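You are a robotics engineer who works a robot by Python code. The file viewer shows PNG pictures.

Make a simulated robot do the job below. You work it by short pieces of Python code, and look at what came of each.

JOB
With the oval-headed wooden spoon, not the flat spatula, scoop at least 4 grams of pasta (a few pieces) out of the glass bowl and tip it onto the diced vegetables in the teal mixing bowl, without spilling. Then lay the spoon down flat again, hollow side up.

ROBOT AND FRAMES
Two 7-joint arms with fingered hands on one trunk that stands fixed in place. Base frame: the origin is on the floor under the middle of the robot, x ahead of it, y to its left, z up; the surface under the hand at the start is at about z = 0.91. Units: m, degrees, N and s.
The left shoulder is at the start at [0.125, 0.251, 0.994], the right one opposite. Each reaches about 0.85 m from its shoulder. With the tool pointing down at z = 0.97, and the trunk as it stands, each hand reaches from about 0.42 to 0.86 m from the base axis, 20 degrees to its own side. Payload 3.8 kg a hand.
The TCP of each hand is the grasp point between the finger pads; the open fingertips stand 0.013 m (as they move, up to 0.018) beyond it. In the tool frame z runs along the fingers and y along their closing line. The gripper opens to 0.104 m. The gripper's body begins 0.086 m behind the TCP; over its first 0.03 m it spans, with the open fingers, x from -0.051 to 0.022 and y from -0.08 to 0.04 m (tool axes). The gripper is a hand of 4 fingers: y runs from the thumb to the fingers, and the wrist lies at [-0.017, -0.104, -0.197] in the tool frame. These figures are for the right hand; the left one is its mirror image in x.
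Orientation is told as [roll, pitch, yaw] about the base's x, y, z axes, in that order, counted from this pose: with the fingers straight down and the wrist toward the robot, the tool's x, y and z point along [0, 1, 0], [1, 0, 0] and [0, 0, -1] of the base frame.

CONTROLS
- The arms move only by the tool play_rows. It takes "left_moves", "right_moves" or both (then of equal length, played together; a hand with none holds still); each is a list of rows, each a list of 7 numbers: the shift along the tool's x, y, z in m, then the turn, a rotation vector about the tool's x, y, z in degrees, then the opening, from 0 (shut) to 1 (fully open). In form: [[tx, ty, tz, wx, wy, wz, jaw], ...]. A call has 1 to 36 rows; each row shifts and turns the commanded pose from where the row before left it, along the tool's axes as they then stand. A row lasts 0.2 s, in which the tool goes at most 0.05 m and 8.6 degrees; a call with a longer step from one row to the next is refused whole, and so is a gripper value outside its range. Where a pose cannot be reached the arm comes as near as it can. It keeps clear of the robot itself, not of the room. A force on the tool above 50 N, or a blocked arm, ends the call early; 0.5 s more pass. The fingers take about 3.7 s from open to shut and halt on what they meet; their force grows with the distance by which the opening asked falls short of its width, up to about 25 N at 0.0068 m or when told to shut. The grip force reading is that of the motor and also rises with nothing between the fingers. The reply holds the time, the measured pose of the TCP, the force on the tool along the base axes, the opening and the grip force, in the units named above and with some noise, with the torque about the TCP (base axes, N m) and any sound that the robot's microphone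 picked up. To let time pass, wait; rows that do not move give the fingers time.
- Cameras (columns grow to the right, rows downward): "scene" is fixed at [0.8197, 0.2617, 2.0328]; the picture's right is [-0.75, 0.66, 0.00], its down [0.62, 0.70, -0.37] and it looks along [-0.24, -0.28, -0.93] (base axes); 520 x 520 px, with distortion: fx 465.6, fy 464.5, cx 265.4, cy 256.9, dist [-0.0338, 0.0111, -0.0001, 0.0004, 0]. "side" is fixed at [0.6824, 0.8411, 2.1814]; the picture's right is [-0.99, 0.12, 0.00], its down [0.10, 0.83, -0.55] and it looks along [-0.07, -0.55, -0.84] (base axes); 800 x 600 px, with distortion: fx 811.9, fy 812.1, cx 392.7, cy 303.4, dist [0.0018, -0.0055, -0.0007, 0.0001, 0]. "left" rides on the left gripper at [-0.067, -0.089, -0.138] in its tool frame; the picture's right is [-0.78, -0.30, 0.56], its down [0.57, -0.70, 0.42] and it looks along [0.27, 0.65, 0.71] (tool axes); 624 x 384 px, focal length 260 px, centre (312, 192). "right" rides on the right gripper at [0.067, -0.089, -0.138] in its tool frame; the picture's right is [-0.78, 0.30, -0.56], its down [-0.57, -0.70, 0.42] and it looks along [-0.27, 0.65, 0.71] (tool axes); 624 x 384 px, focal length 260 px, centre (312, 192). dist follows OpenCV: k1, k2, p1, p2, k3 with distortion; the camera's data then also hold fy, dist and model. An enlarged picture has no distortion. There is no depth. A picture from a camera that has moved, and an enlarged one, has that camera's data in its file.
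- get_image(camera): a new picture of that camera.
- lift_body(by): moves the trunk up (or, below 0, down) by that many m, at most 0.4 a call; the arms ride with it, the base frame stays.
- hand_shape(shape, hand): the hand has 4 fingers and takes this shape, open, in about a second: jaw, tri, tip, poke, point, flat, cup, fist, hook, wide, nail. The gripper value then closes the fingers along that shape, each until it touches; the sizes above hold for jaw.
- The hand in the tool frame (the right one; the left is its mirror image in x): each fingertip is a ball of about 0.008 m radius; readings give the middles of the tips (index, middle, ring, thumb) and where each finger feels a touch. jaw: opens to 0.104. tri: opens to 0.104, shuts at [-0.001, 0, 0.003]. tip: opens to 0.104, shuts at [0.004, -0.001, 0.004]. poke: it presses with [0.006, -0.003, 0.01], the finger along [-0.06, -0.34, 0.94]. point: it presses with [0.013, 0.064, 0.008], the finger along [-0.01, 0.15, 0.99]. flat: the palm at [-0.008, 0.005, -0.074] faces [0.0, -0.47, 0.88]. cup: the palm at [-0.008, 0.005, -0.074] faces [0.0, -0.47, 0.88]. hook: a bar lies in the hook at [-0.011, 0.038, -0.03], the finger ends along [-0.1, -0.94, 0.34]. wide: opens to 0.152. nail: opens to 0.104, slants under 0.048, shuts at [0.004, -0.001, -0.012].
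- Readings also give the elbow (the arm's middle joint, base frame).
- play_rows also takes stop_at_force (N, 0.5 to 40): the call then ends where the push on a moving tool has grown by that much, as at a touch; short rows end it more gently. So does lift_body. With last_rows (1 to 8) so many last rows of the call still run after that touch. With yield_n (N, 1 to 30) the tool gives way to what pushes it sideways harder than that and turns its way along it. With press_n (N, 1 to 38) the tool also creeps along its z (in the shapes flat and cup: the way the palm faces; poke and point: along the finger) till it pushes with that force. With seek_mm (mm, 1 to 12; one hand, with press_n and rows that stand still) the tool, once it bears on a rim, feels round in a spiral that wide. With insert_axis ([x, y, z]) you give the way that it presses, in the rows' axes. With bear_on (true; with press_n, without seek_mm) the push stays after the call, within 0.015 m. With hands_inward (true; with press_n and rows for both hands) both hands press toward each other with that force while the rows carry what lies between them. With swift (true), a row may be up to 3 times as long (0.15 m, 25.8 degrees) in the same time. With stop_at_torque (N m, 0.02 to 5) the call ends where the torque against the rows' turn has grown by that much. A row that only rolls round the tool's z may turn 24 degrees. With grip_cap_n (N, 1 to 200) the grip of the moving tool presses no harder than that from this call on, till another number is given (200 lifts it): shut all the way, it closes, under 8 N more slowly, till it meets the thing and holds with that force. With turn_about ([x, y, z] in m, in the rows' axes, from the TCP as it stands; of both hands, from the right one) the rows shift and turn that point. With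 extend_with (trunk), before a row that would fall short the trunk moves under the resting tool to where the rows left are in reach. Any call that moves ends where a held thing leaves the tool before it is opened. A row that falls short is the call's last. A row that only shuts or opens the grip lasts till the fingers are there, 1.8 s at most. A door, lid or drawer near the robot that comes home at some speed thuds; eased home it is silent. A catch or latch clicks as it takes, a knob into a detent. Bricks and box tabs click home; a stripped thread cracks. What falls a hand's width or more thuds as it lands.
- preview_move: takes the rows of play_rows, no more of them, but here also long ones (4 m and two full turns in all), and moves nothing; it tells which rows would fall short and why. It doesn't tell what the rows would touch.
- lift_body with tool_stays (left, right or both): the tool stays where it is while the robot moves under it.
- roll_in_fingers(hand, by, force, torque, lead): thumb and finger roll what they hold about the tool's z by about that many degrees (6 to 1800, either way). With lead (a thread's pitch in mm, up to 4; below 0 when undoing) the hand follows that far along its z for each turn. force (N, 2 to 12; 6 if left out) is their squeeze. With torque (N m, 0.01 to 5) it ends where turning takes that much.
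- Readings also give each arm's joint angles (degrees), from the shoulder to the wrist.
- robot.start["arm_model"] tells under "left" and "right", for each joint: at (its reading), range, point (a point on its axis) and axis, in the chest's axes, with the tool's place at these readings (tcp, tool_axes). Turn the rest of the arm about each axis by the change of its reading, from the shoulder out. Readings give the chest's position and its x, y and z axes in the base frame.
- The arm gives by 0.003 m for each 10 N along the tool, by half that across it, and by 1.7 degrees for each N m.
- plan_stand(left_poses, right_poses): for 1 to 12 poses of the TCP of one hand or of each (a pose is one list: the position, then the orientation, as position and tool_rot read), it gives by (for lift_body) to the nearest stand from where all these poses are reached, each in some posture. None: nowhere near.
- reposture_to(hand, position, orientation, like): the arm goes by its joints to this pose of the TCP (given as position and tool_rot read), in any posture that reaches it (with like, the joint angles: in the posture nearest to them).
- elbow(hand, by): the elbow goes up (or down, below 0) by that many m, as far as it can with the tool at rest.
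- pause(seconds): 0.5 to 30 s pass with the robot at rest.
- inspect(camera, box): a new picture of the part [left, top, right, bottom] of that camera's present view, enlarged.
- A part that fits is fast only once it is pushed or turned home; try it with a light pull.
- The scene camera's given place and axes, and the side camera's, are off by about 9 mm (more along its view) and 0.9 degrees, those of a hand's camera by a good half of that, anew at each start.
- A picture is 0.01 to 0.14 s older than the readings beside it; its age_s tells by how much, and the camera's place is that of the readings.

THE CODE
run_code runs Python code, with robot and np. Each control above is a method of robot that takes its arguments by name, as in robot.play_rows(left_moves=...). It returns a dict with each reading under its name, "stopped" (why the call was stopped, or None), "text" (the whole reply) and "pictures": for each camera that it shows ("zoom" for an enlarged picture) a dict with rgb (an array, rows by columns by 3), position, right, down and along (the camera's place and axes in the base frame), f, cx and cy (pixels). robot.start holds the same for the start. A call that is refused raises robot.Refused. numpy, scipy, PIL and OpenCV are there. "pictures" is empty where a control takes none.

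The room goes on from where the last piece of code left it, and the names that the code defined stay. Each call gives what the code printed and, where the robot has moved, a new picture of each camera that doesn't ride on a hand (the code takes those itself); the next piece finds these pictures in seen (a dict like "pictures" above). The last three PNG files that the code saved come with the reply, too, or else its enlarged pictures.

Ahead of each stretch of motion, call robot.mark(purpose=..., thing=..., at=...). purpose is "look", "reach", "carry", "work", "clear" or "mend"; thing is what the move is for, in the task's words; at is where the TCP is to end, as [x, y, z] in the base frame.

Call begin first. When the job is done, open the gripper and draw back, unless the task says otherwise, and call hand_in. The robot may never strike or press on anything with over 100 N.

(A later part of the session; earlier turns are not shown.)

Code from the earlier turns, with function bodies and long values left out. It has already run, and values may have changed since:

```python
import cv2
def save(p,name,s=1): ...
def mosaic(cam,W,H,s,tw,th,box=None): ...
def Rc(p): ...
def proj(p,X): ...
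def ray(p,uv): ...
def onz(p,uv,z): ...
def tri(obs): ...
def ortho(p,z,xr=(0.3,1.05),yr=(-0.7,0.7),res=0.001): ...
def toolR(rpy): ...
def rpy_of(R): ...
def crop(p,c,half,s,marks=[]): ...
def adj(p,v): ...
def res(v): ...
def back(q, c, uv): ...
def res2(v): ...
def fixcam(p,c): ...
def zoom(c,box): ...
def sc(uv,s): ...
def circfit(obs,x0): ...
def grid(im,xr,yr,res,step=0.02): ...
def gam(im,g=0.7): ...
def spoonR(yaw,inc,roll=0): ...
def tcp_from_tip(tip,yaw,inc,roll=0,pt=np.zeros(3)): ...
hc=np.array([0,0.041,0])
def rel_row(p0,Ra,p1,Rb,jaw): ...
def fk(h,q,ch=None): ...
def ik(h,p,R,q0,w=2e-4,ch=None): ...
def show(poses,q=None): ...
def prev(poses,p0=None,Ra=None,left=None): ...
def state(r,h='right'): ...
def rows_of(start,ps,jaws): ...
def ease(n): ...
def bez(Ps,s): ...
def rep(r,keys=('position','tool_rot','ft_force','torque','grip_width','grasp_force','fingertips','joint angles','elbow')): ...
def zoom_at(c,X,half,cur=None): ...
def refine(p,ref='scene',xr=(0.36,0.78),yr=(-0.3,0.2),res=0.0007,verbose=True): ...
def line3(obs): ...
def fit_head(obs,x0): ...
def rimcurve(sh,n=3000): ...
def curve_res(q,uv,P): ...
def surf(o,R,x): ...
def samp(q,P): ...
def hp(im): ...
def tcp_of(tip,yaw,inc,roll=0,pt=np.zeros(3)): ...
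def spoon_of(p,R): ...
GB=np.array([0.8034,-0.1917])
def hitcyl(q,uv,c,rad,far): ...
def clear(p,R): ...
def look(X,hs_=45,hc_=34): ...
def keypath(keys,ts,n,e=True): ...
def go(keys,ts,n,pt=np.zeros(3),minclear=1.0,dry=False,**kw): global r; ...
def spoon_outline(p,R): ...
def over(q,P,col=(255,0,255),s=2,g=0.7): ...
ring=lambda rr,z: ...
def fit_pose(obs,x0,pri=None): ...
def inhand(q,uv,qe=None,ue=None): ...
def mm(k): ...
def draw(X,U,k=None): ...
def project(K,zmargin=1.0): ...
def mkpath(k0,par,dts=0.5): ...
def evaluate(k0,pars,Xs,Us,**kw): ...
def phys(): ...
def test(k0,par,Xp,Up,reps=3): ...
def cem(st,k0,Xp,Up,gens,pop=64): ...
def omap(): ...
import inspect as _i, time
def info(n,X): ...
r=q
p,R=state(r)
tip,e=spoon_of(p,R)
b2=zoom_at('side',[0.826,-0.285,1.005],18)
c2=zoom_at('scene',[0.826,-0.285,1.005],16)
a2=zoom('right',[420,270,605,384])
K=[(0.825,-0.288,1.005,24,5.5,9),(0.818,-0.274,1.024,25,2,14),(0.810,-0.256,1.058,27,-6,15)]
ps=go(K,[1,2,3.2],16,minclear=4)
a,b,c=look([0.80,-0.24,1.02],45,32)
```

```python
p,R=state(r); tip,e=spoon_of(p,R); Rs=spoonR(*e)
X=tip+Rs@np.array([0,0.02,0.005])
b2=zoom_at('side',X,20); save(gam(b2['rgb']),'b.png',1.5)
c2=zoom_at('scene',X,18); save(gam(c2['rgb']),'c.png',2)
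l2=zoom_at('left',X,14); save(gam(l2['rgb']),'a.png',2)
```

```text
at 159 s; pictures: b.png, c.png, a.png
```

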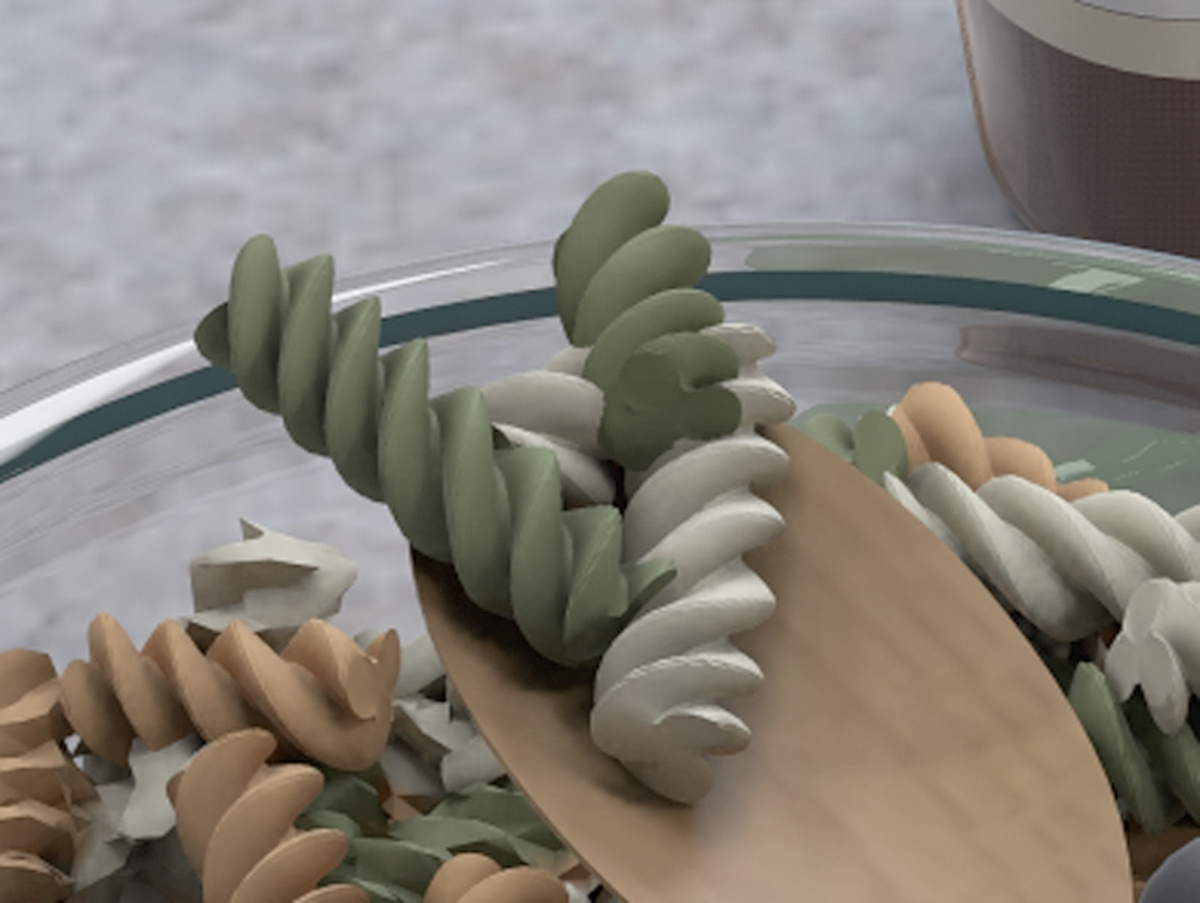

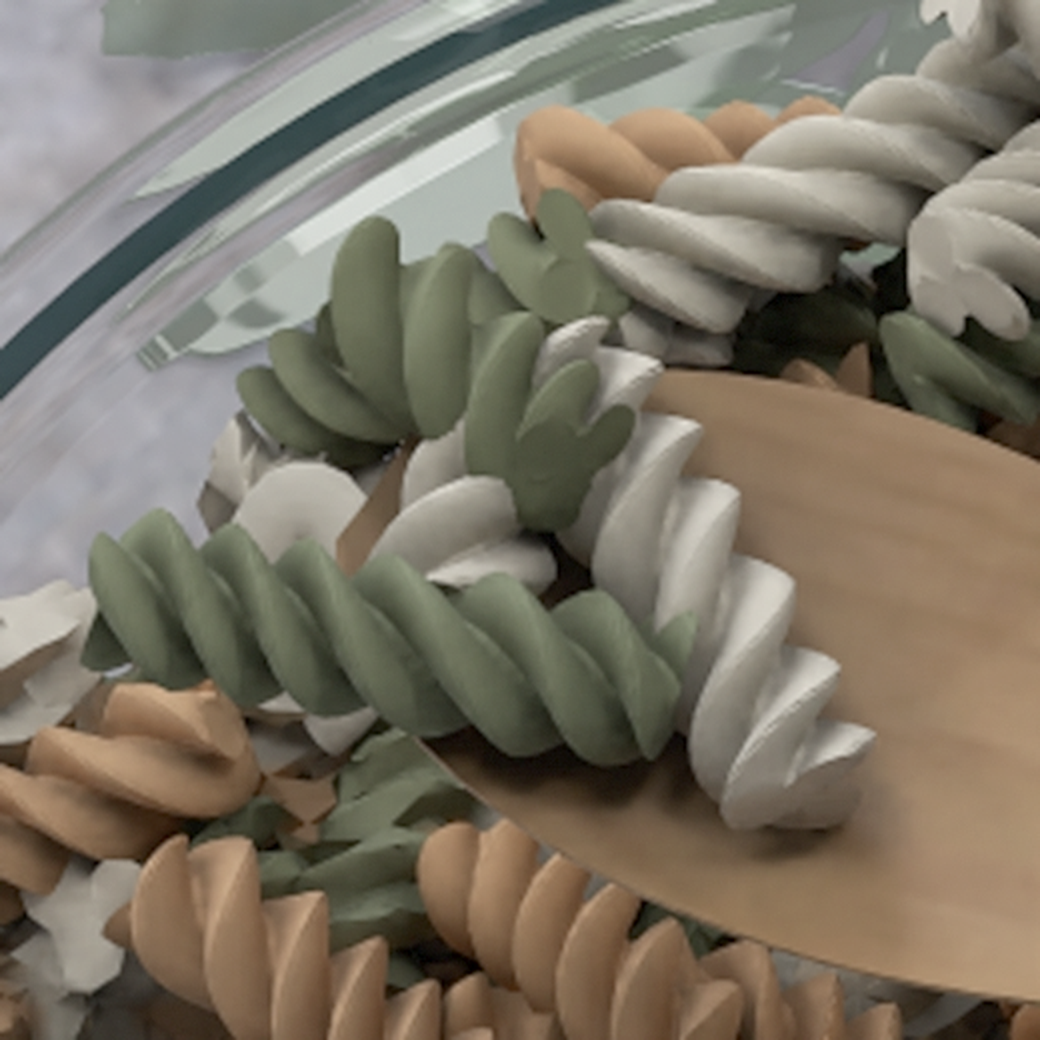

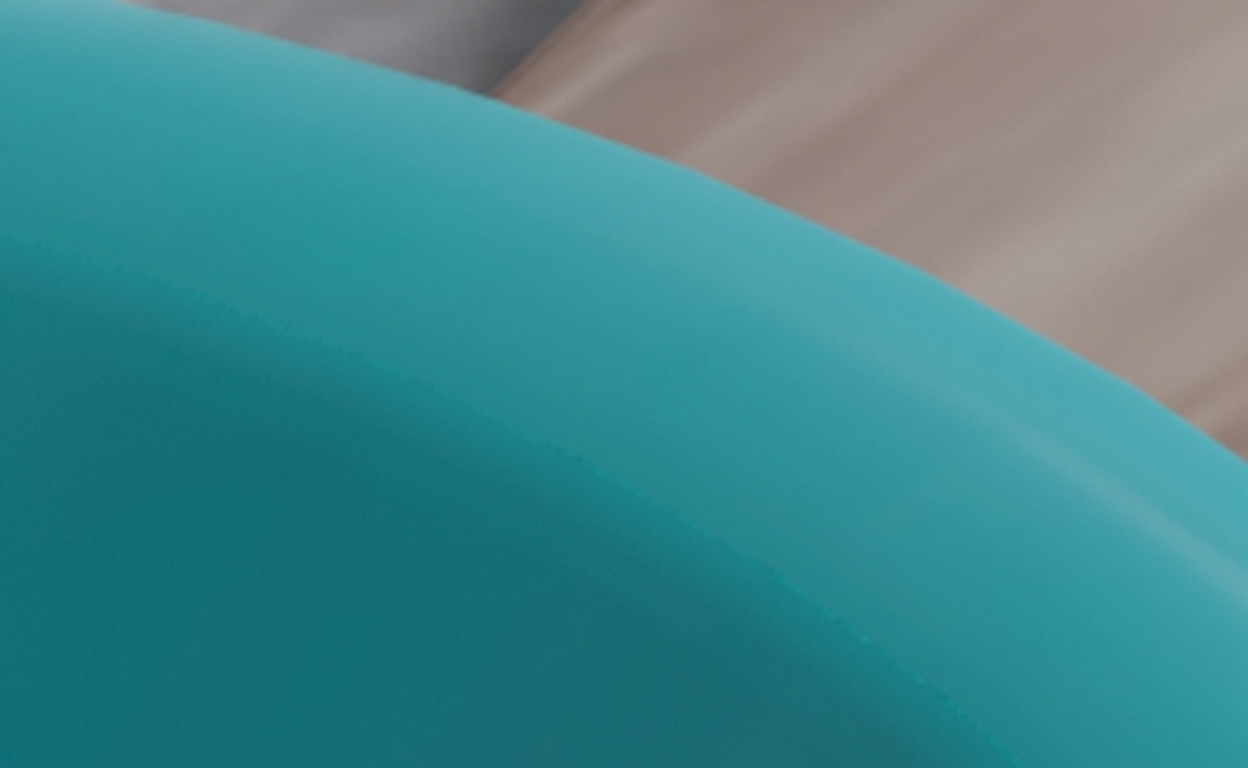

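```python
for n,ub,uc in [('g2 far low',(205,335),(92,655)),('g2 far lobe',(258,245),(102,545)),('g2 near lobe',(668,568),(688,620)),('gs face',(680,405),(560,455)),('gs far lobe',(650,190),(378,232)),('w1 a',(745,735),(868,738)),('w1 b',(768,342),(600,322)),('w2 end',(605,490),(548,570))]:
    X,er=tri([(b2,sc(ub,1.5)),(c2,sc(uc,2))]); info(n+str(er),X)
time.sleep(3)
X=tip+Rs@np.array([0,0.02,0.005])
c3=zoom_at('scene',X,18); save(gam(c3['rgb']),'c.png',2)
a2=zoom('right',[420,270,605,384]); save(gam(a2['rgb']),'a.png',2)
```

```text
g2 far low[0.0, 0.0] [ 0.8329 -0.2496  1.0686] r=65.0 spoon [25.7 -5.8  5.9]
g2 far lobe[0.1, 0.1] [ 0.8274 -0.2534  1.0747] r=66.1 spoon [20.8 -7.3 13.4]
g2 near lobe[0.1, 0.1] [ 0.7967 -0.2264  1.0605] r=35.3 spoon [ 3.5 31.9  7.3]
gs face[0.7, 0.7] [ 0.7956 -0.2445  1.0602] r=53.4 spoon [-5.8 16.2  7.8]
gs far lobe[0.0, 0.0] [ 0.7963 -0.2684  1.0615] r=77.0 spoon [-15.8  -5.4   9.6]
w1 a[0.1, 0.1] [ 0.7917 -0.2118  1.0554] r=23.2 spoon [ 4.6 47.6  3.4]
w1 b[0.0, 0.0] [ 0.7875 -0.2521  1.0591] r=62.5 spoon [-16.5  13.3   9.2]
w2 end[0.4, 0.4] [ 0.8021 -0.2384  1.0575] r=46.8 spoon [ 1.8 19.   3.3]
at 159 s; pictures: c.png, a.png
```

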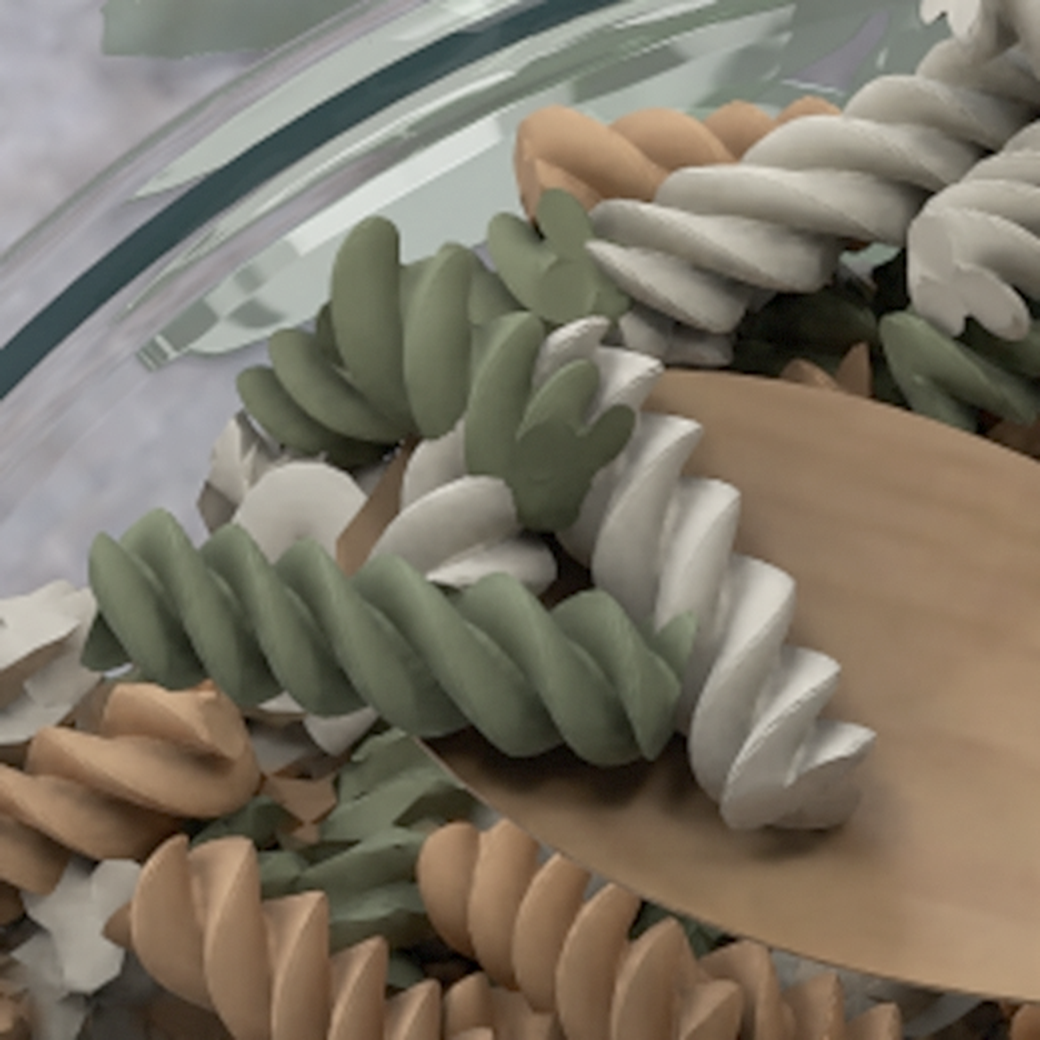

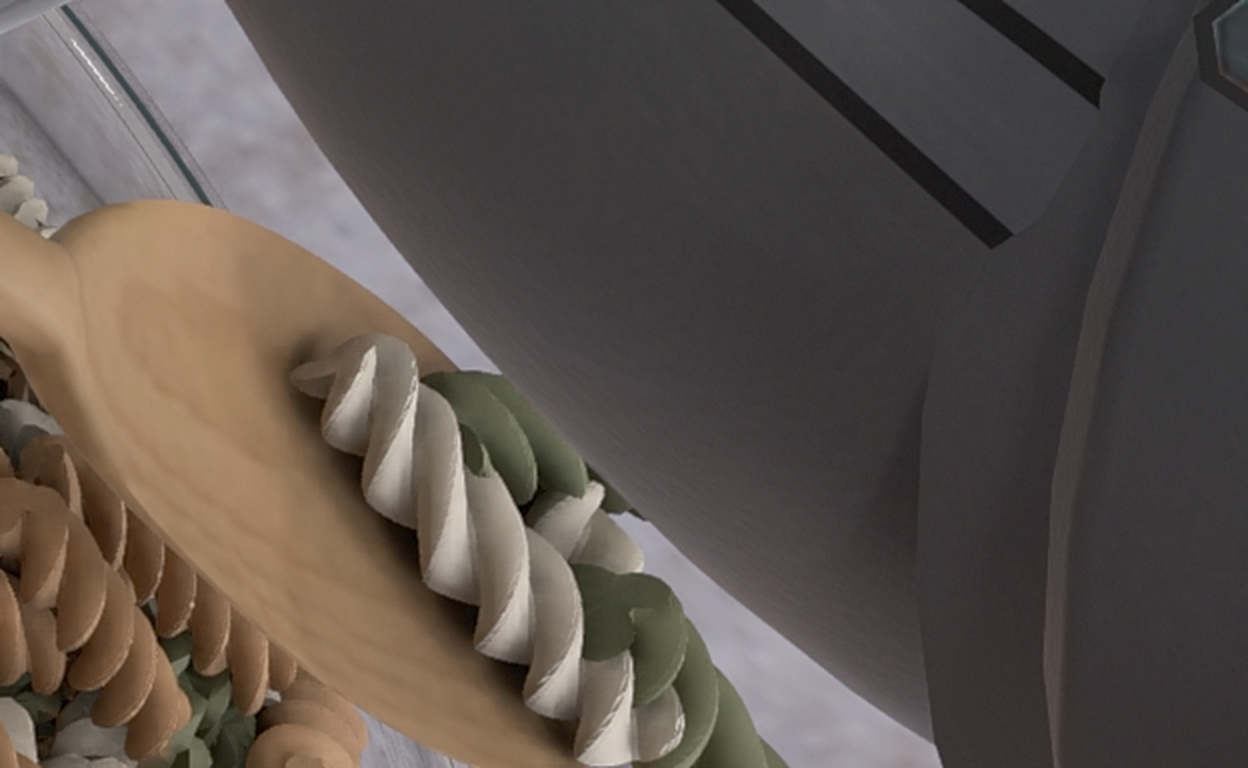

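```python
print(tip+Rs@hc)
K=[(0.787,-0.205,1.075,30,-14,11),(0.782,-0.19,1.098,33,-22,7)]
ps=go(K,[1,2],12,pt=hc,dry=True)
robot.mark(purpose='carry',thing='pasta on the wooden spoon',at=[float(x) for x in ps[-1][0]])
ps=go(K,[1,2],12,pt=hc,minclear=4)
p,R=state(r); tip,e=spoon_of(p,R); Rs=spoonR(*e)
a,b,c=look(tip+Rs@np.array([0,0.03,0.005]),26,22)
```

```text
[ 0.7917 -0.2196  1.0516]
clear [ 18.4 123.2   8.6 186.7]
rows 12 max step 0.0025 m 1.91 deg
every row is in reach
NOT RUN
clear [ 18.4 123.2   8.6 186.7]
rows 12 max step 0.0025 m 1.91 deg
every row is in reach
stopped None clock 161.8
clock: 161.8
right_position: [0.7092, -0.0829, 1.0463]
right_tool_rot: [-14.8, -8.0, 39.5]
right_ft_force: [0.1, 0.1, -1.3]
right_torque: [0.04, 0.04, -0.01]
right_grip_width: 0.0039
right_grasp_force: 19.8
right_shape: jaw
right_fingertips: [[0.0076, 0.0102, 0.004], [-0.0114, 0.0104, 0.0041], [-0.0299, 0.0087, 0.0003], [0.0001, -0.0126, 0.0031]]
right_touch: [[0.0083, 0.006, 0.0035], [-0.011, 0.0043, 0.0042], [-0.0304, 0.0023, -0.0006], [0.0003, -0.0059, 0.0038]]
right_joint angles: [129.3, 24.2, -84.0, 76.3, 82.4, -69.3, 13.0]
right_elbow: [0.4054, -0.357, 1.1202]
right joints allow a turn about the tool's z of: [120.0, -50.0]
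trunk travel left (down, up): [-0.149, 0.607]
chest position: [0.1094, 0.0009, 0.9998]
(array([ 0.8012, -0.2226,  1.1157]), array([ 32.7452, -21.9328,   7.322 ]))
at 162 s; pictures: scene, side, a.png, b.png, c.png
```

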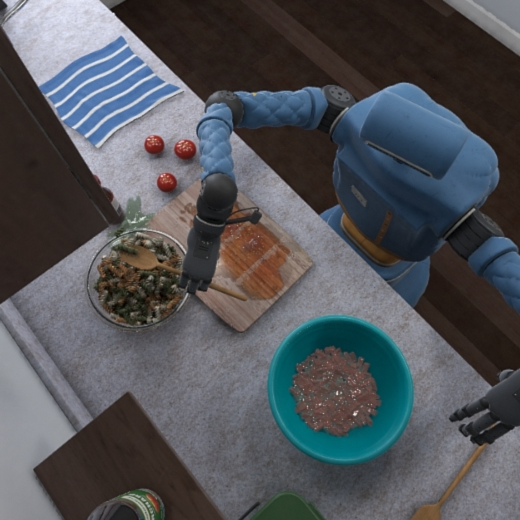

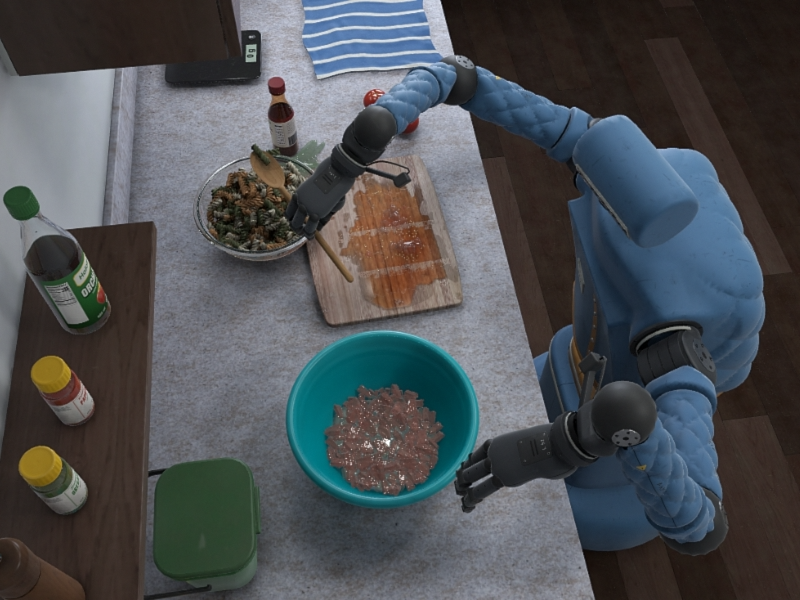

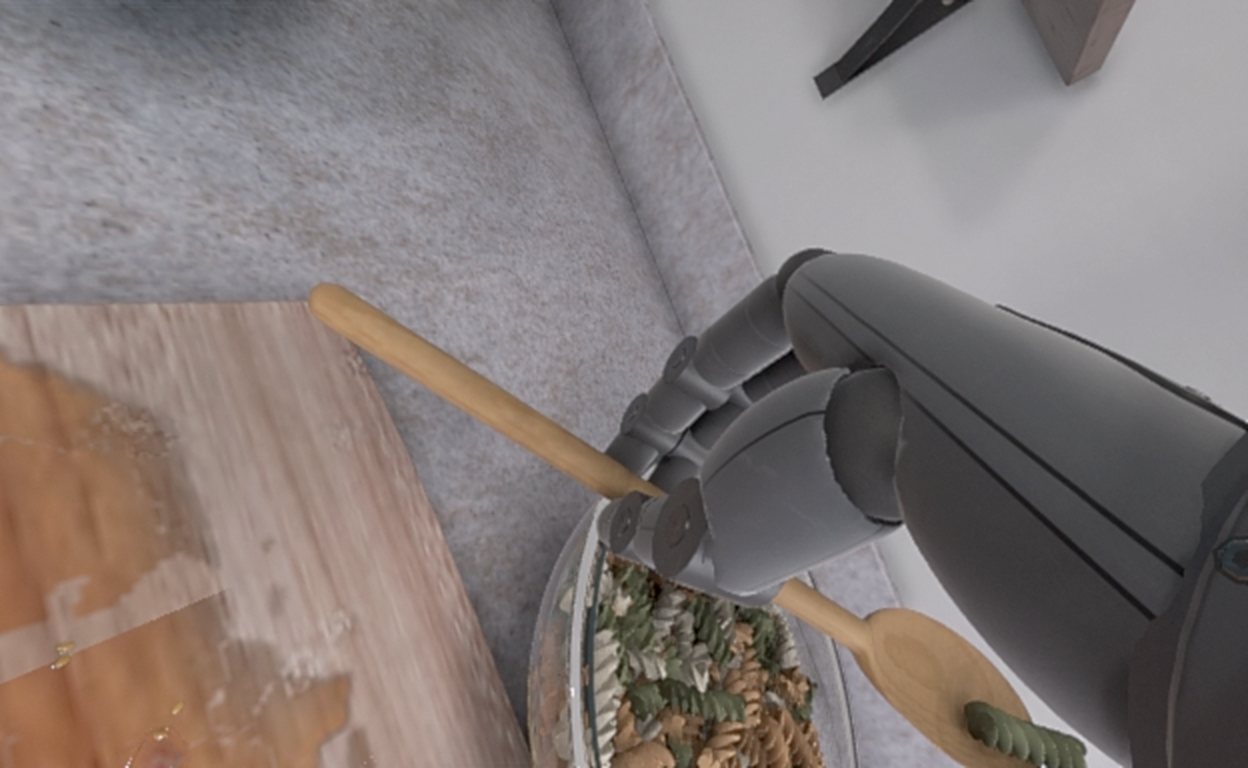

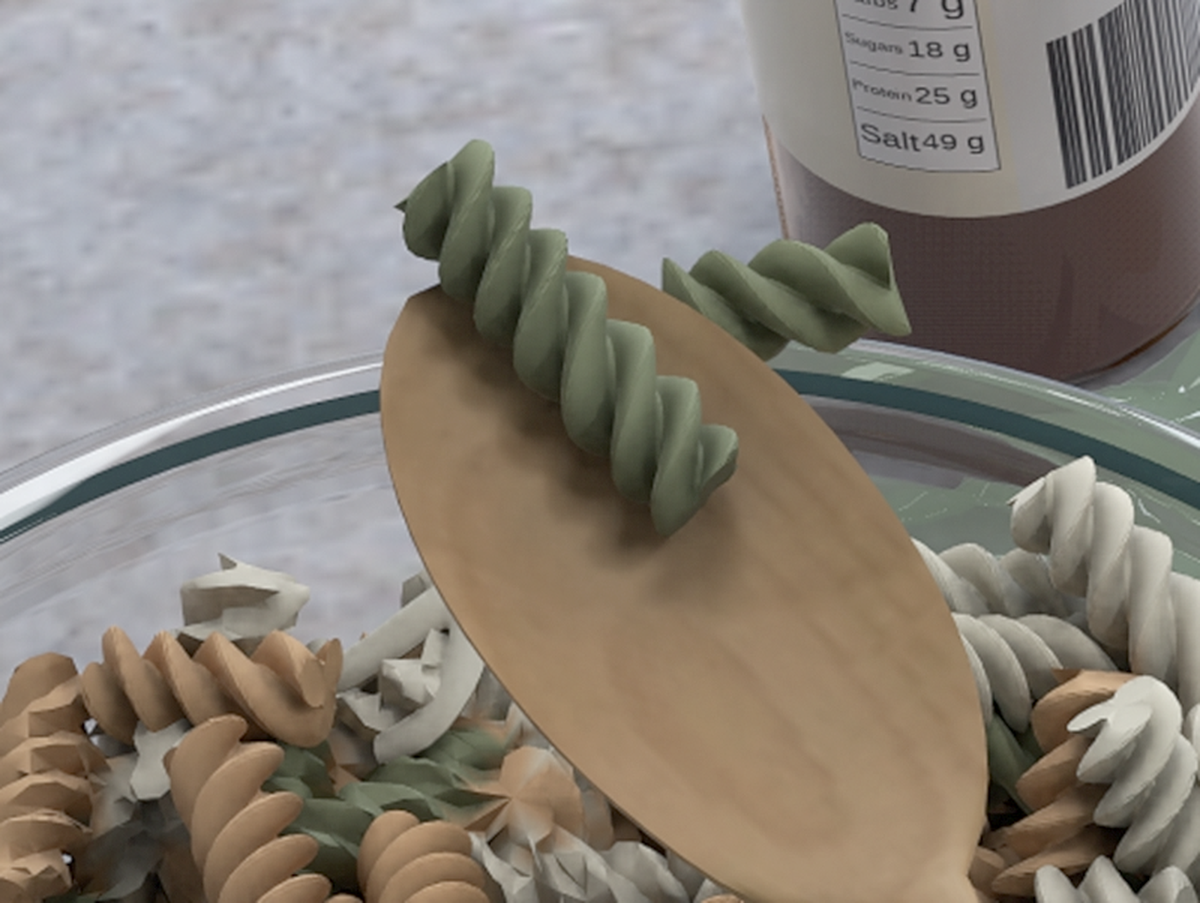

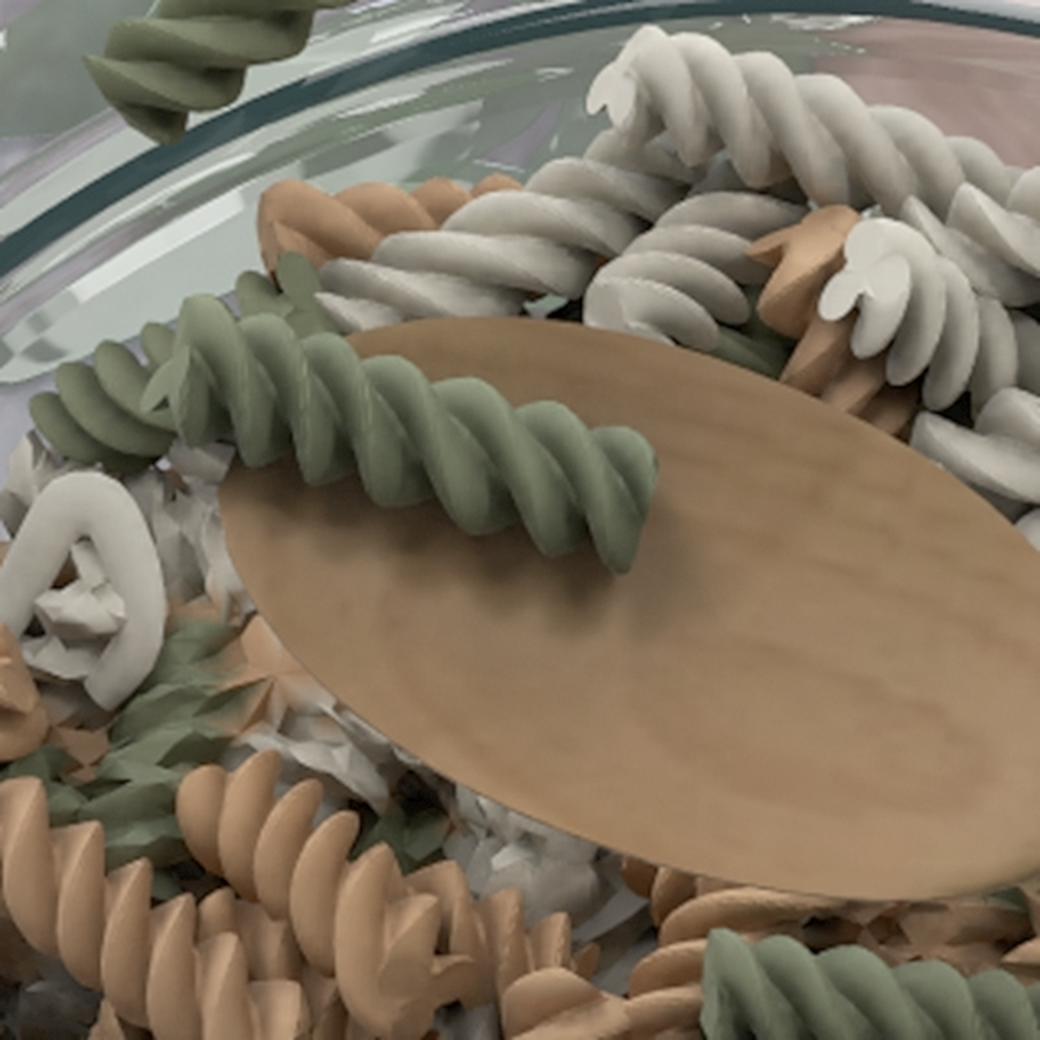

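```python
X,er=tri([(b,sc((790,295),1.5)),(c,sc((215,30),2))]); info('gs'+str(er),X)
b2=zoom_at('side',[0.76,-0.2,0.97],85); save(gam(b2['rgb']),'b.png',1.5)
c2=zoom_at('scene',[0.77,-0.2,0.98],75); save(gam(c2['rgb']),'c.png',2)
c3=zoom_at('scene',X,20); save(gam(c3['rgb']),'a.png',2)
print(r['text'][-400:])
```

```text
gs[0.9, 0.9] [ 0.7729 -0.3145  1.0116] r=126.5 spoon [ -88.1  -18.6 -109.4]
42], [-0.0304, 0.0023, -0.0006], [0.0003, -0.0059, 0.0038]]
right_joint angles: [129.3, 24.2, -84.0, 76.3, 82.4, -69.3, 13.0]
right_elbow: [0.4054, -0.357, 1.1202]
right joints allow a turn about the tool's z of: [120.0, -50.0]
trunk travel left (down, up): [-0.149, 0.607]
chest position: [0.1094, 0.0009, 0.9998]
chest axes: [[0.9592, -0.0003, -0.2826], [0.0, 1.0, -0.001], [0.2826, 0.001, 0.9592]]
at 162 s; pictures: b.png, c.png, a.png
```

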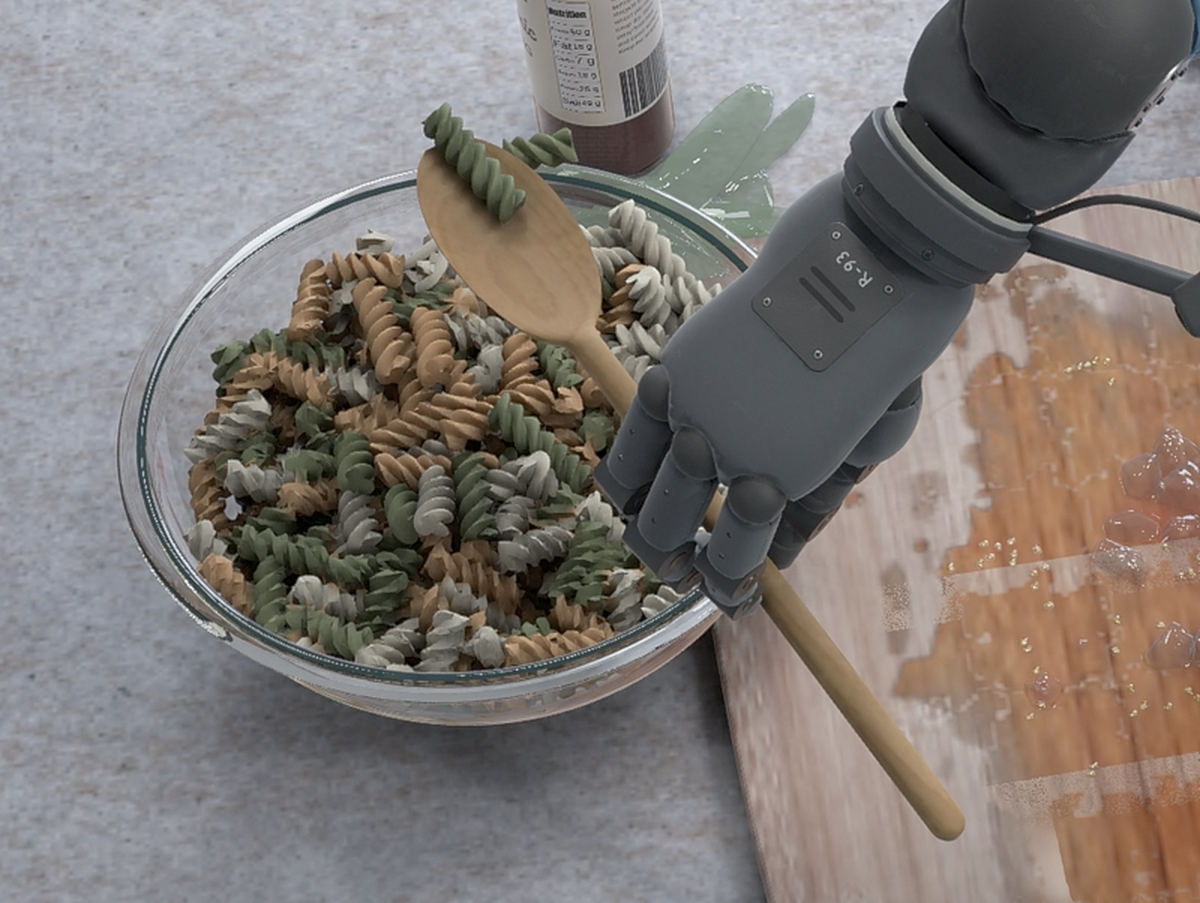

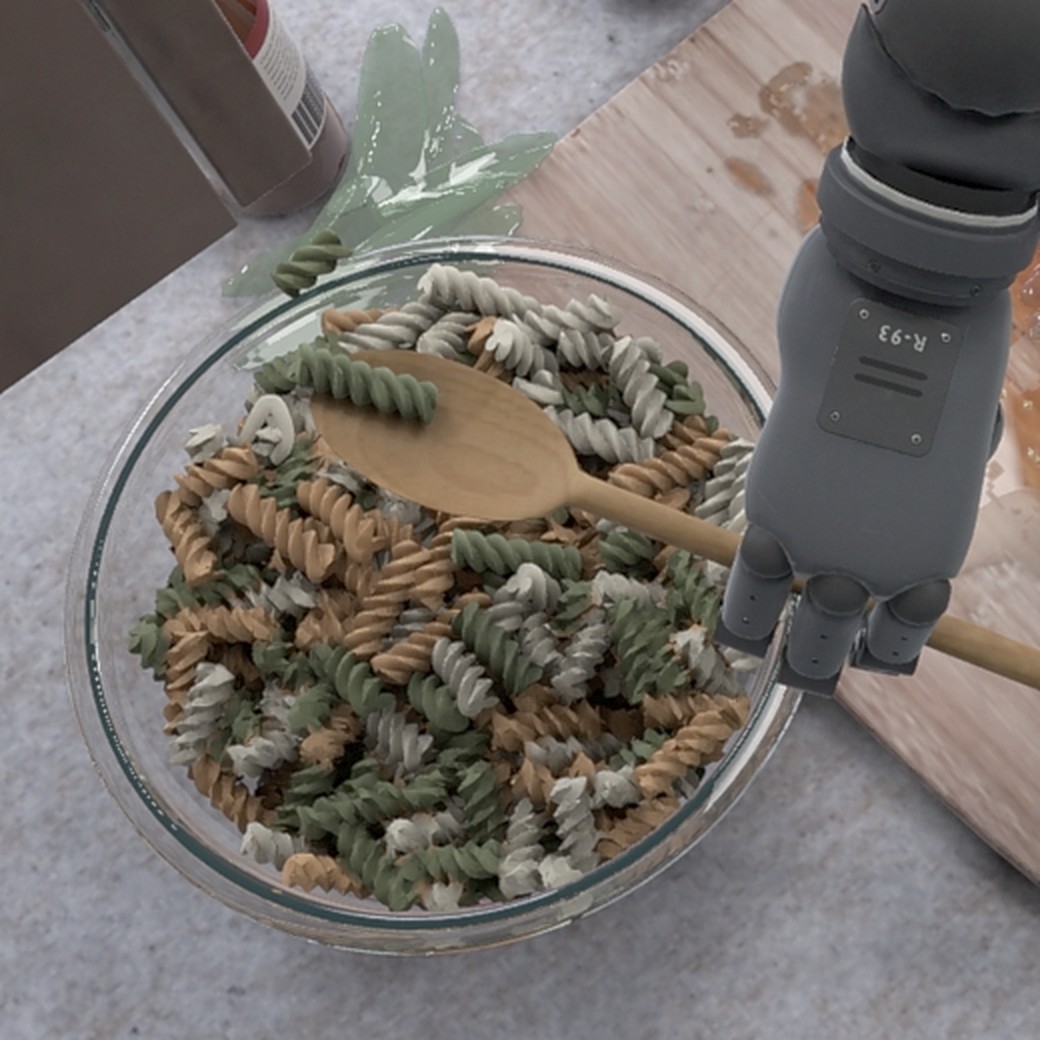

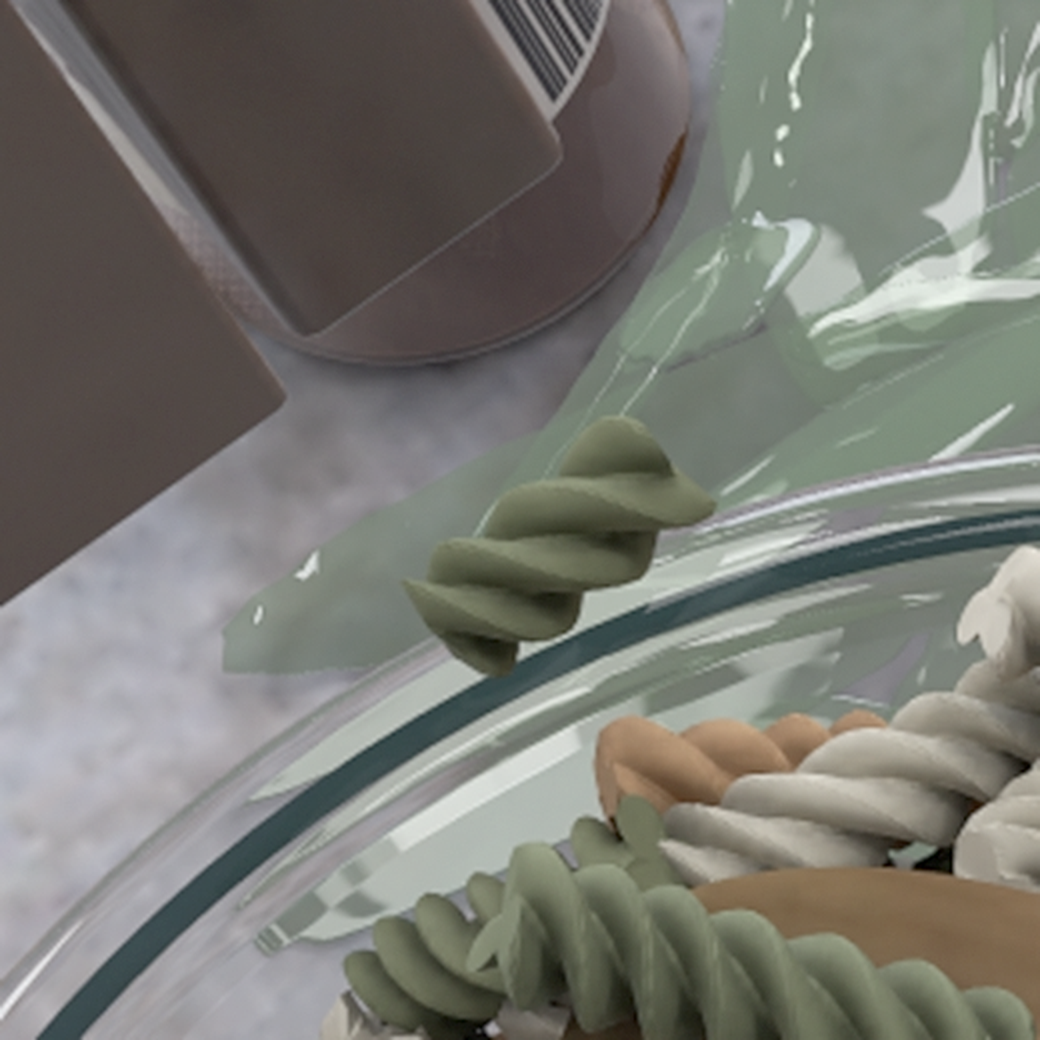

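```python
Xg=X.copy()
print(c3.keys())
ims=[]
for i in range(4):
    q=robot.get_image(camera='side'); pp=q['pictures']['side']; print({k:v for k,v in pp.items() if k in('age_s',)}, q.get('clock'))
    u=proj(fixcam(pp,'side'),Xg)[0].round().astype(int); ims.append(cv2.resize(pp['rgb'][u[1]-20:u[1]+20,u[0]-25:u[0]+25],None,fx=6,fy=6,interpolation=cv2.INTER_CUBIC))
save(gam(np.hstack(ims)),'a.png')
b3=zoom_at('side',Xg,14); save(gam(b3['rgb']),'b.png',1.5)
c4=zoom_at('scene',[0.80,-0.24,1.02],32); save(gam(c4['rgb']),'c.png',2)
```

```text
dict_keys(['position', 'right', 'down', 'along', 'f', 'cx', 'cy', 'age_s', 'rgb'])
{'age_s': 0.113} None
{'age_s': 0.113} None
{'age_s': 0.113} None
{'age_s': 0.113} None
at 162 s; pictures: a.png, b.png, c.png
```

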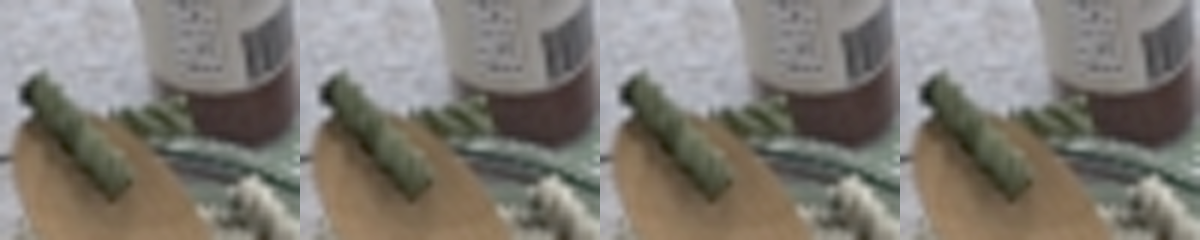

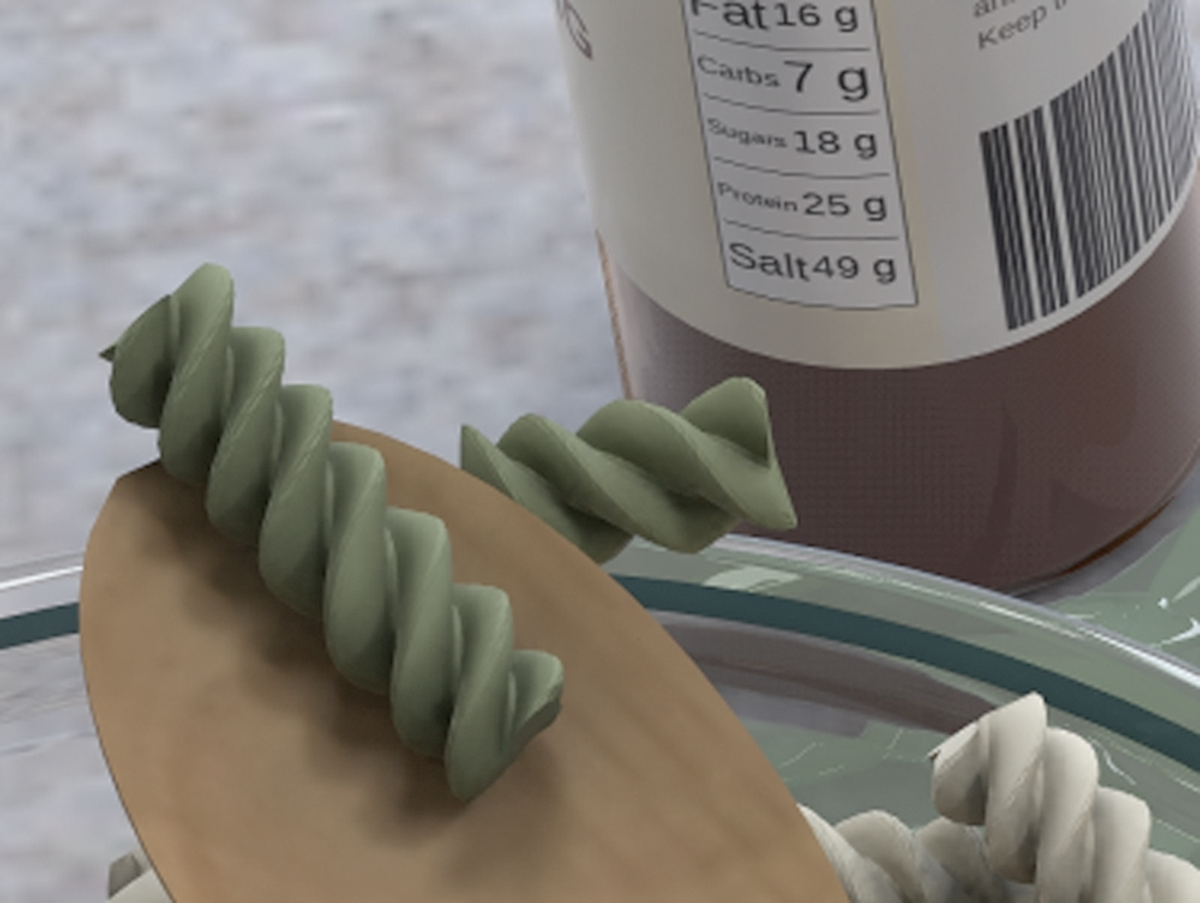

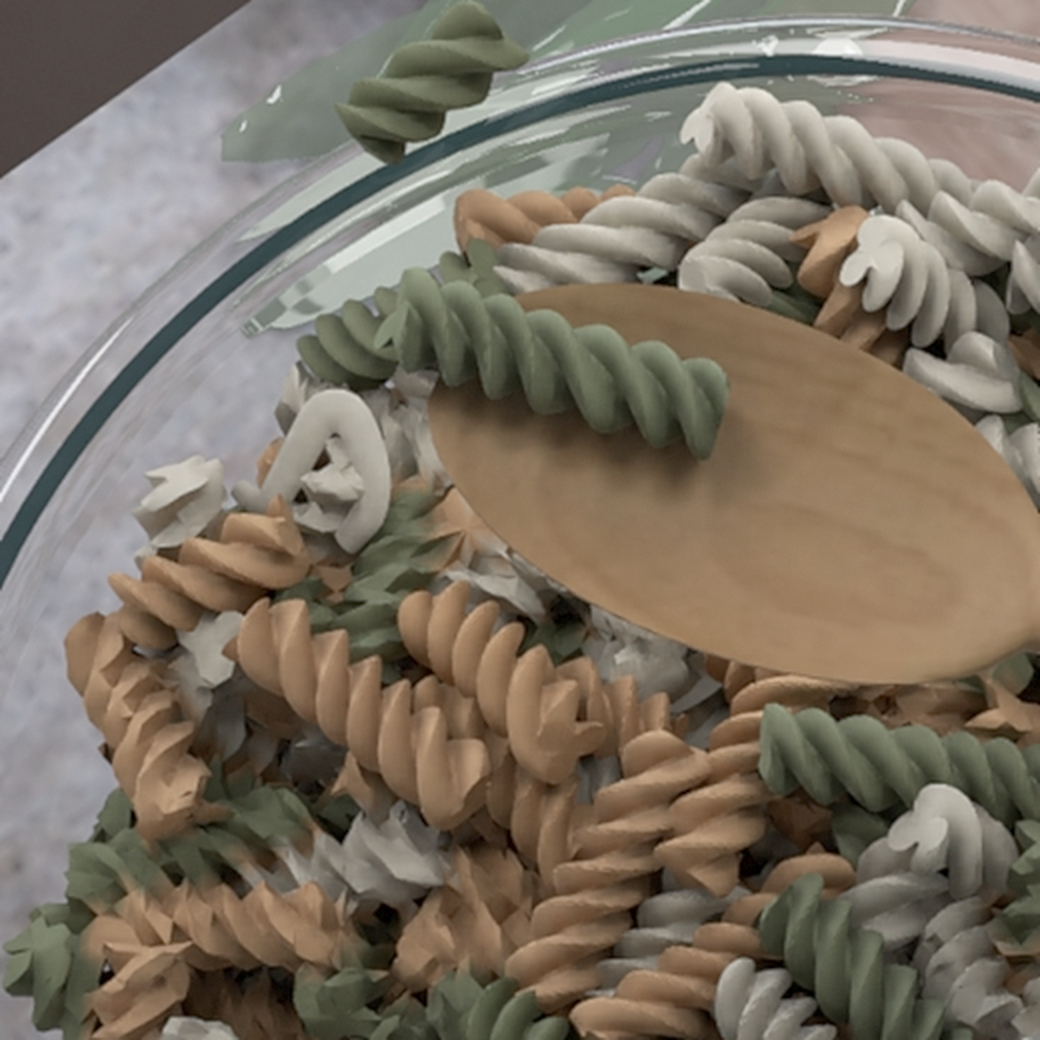

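```python
print(c4['age_s'],b3['age_s'])
for n,ub,uc in [('corner',(793,525),(527,57)),('spike',(465,427),(338,106)),('top lobe',(745,380),(474,3))]:
    X,er=tri([(b3,sc(ub,1.5)),(c4,sc(uc,2))]); info(n+str(er),X)
c5=zoom_at('scene',Xg,14)
im=cv2.resize(gam(c5['rgb']),None,fx=2,fy=2,interpolation=cv2.INTER_CUBIC); im2=cv2.resize(gam(b3['rgb']),None,fx=1.5,fy=1.5,interpolation=cv2.INTER_CUBIC)
th=np.radians(np.arange(-150,-20,1))
for I,cam,s in[(im,c5,2),(im2,b3,1.5)]:
  for rr,z,col in[(0.1215,1.008,(255,0,0)),(0.126,1.005,(255,255,0)),(0.117,1.005,(0,255,255))]:
    u=proj(cam,np.c_[GB[0]+rr*np.cos(th),GB[1]+rr*np.sin(th),th*0+z]); cv2.polylines(I,[np.round((u+0.5)*s).astype(np.int32)],False,col,1)
  cv2.circle(I,tuple(np.round((proj(cam,Xg)[0]+0.5)*s).astype(int).tolist()),4,(255,0,255),-1)
save(im,'c.png'); save(im2,'b.png')
L=robot.get_image(camera='left')['pictures']['left']; print(proj(L,Xg)); save(L['rgb'],'a.png',2)
```

```text
0.12 0.113
corner[0.2, 0.2] [ 0.7595 -0.3093  1.0094] r=125.6 spoon [ -96.3   -7.1 -106. ]
spike[0.0, 0.0] [ 0.7855 -0.3163  1.0175] r=125.9 spoon [ -78.3  -28.6 -108.3]
top lobe[0.2, 0.2] [ 0.7614 -0.3145  1.0219] r=129.8 spoon [-96.2 -16.7 -96.4]
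[[ 899.2657 -343.9532]]
at 162 s; pictures: c.png, b.png, a.png
```

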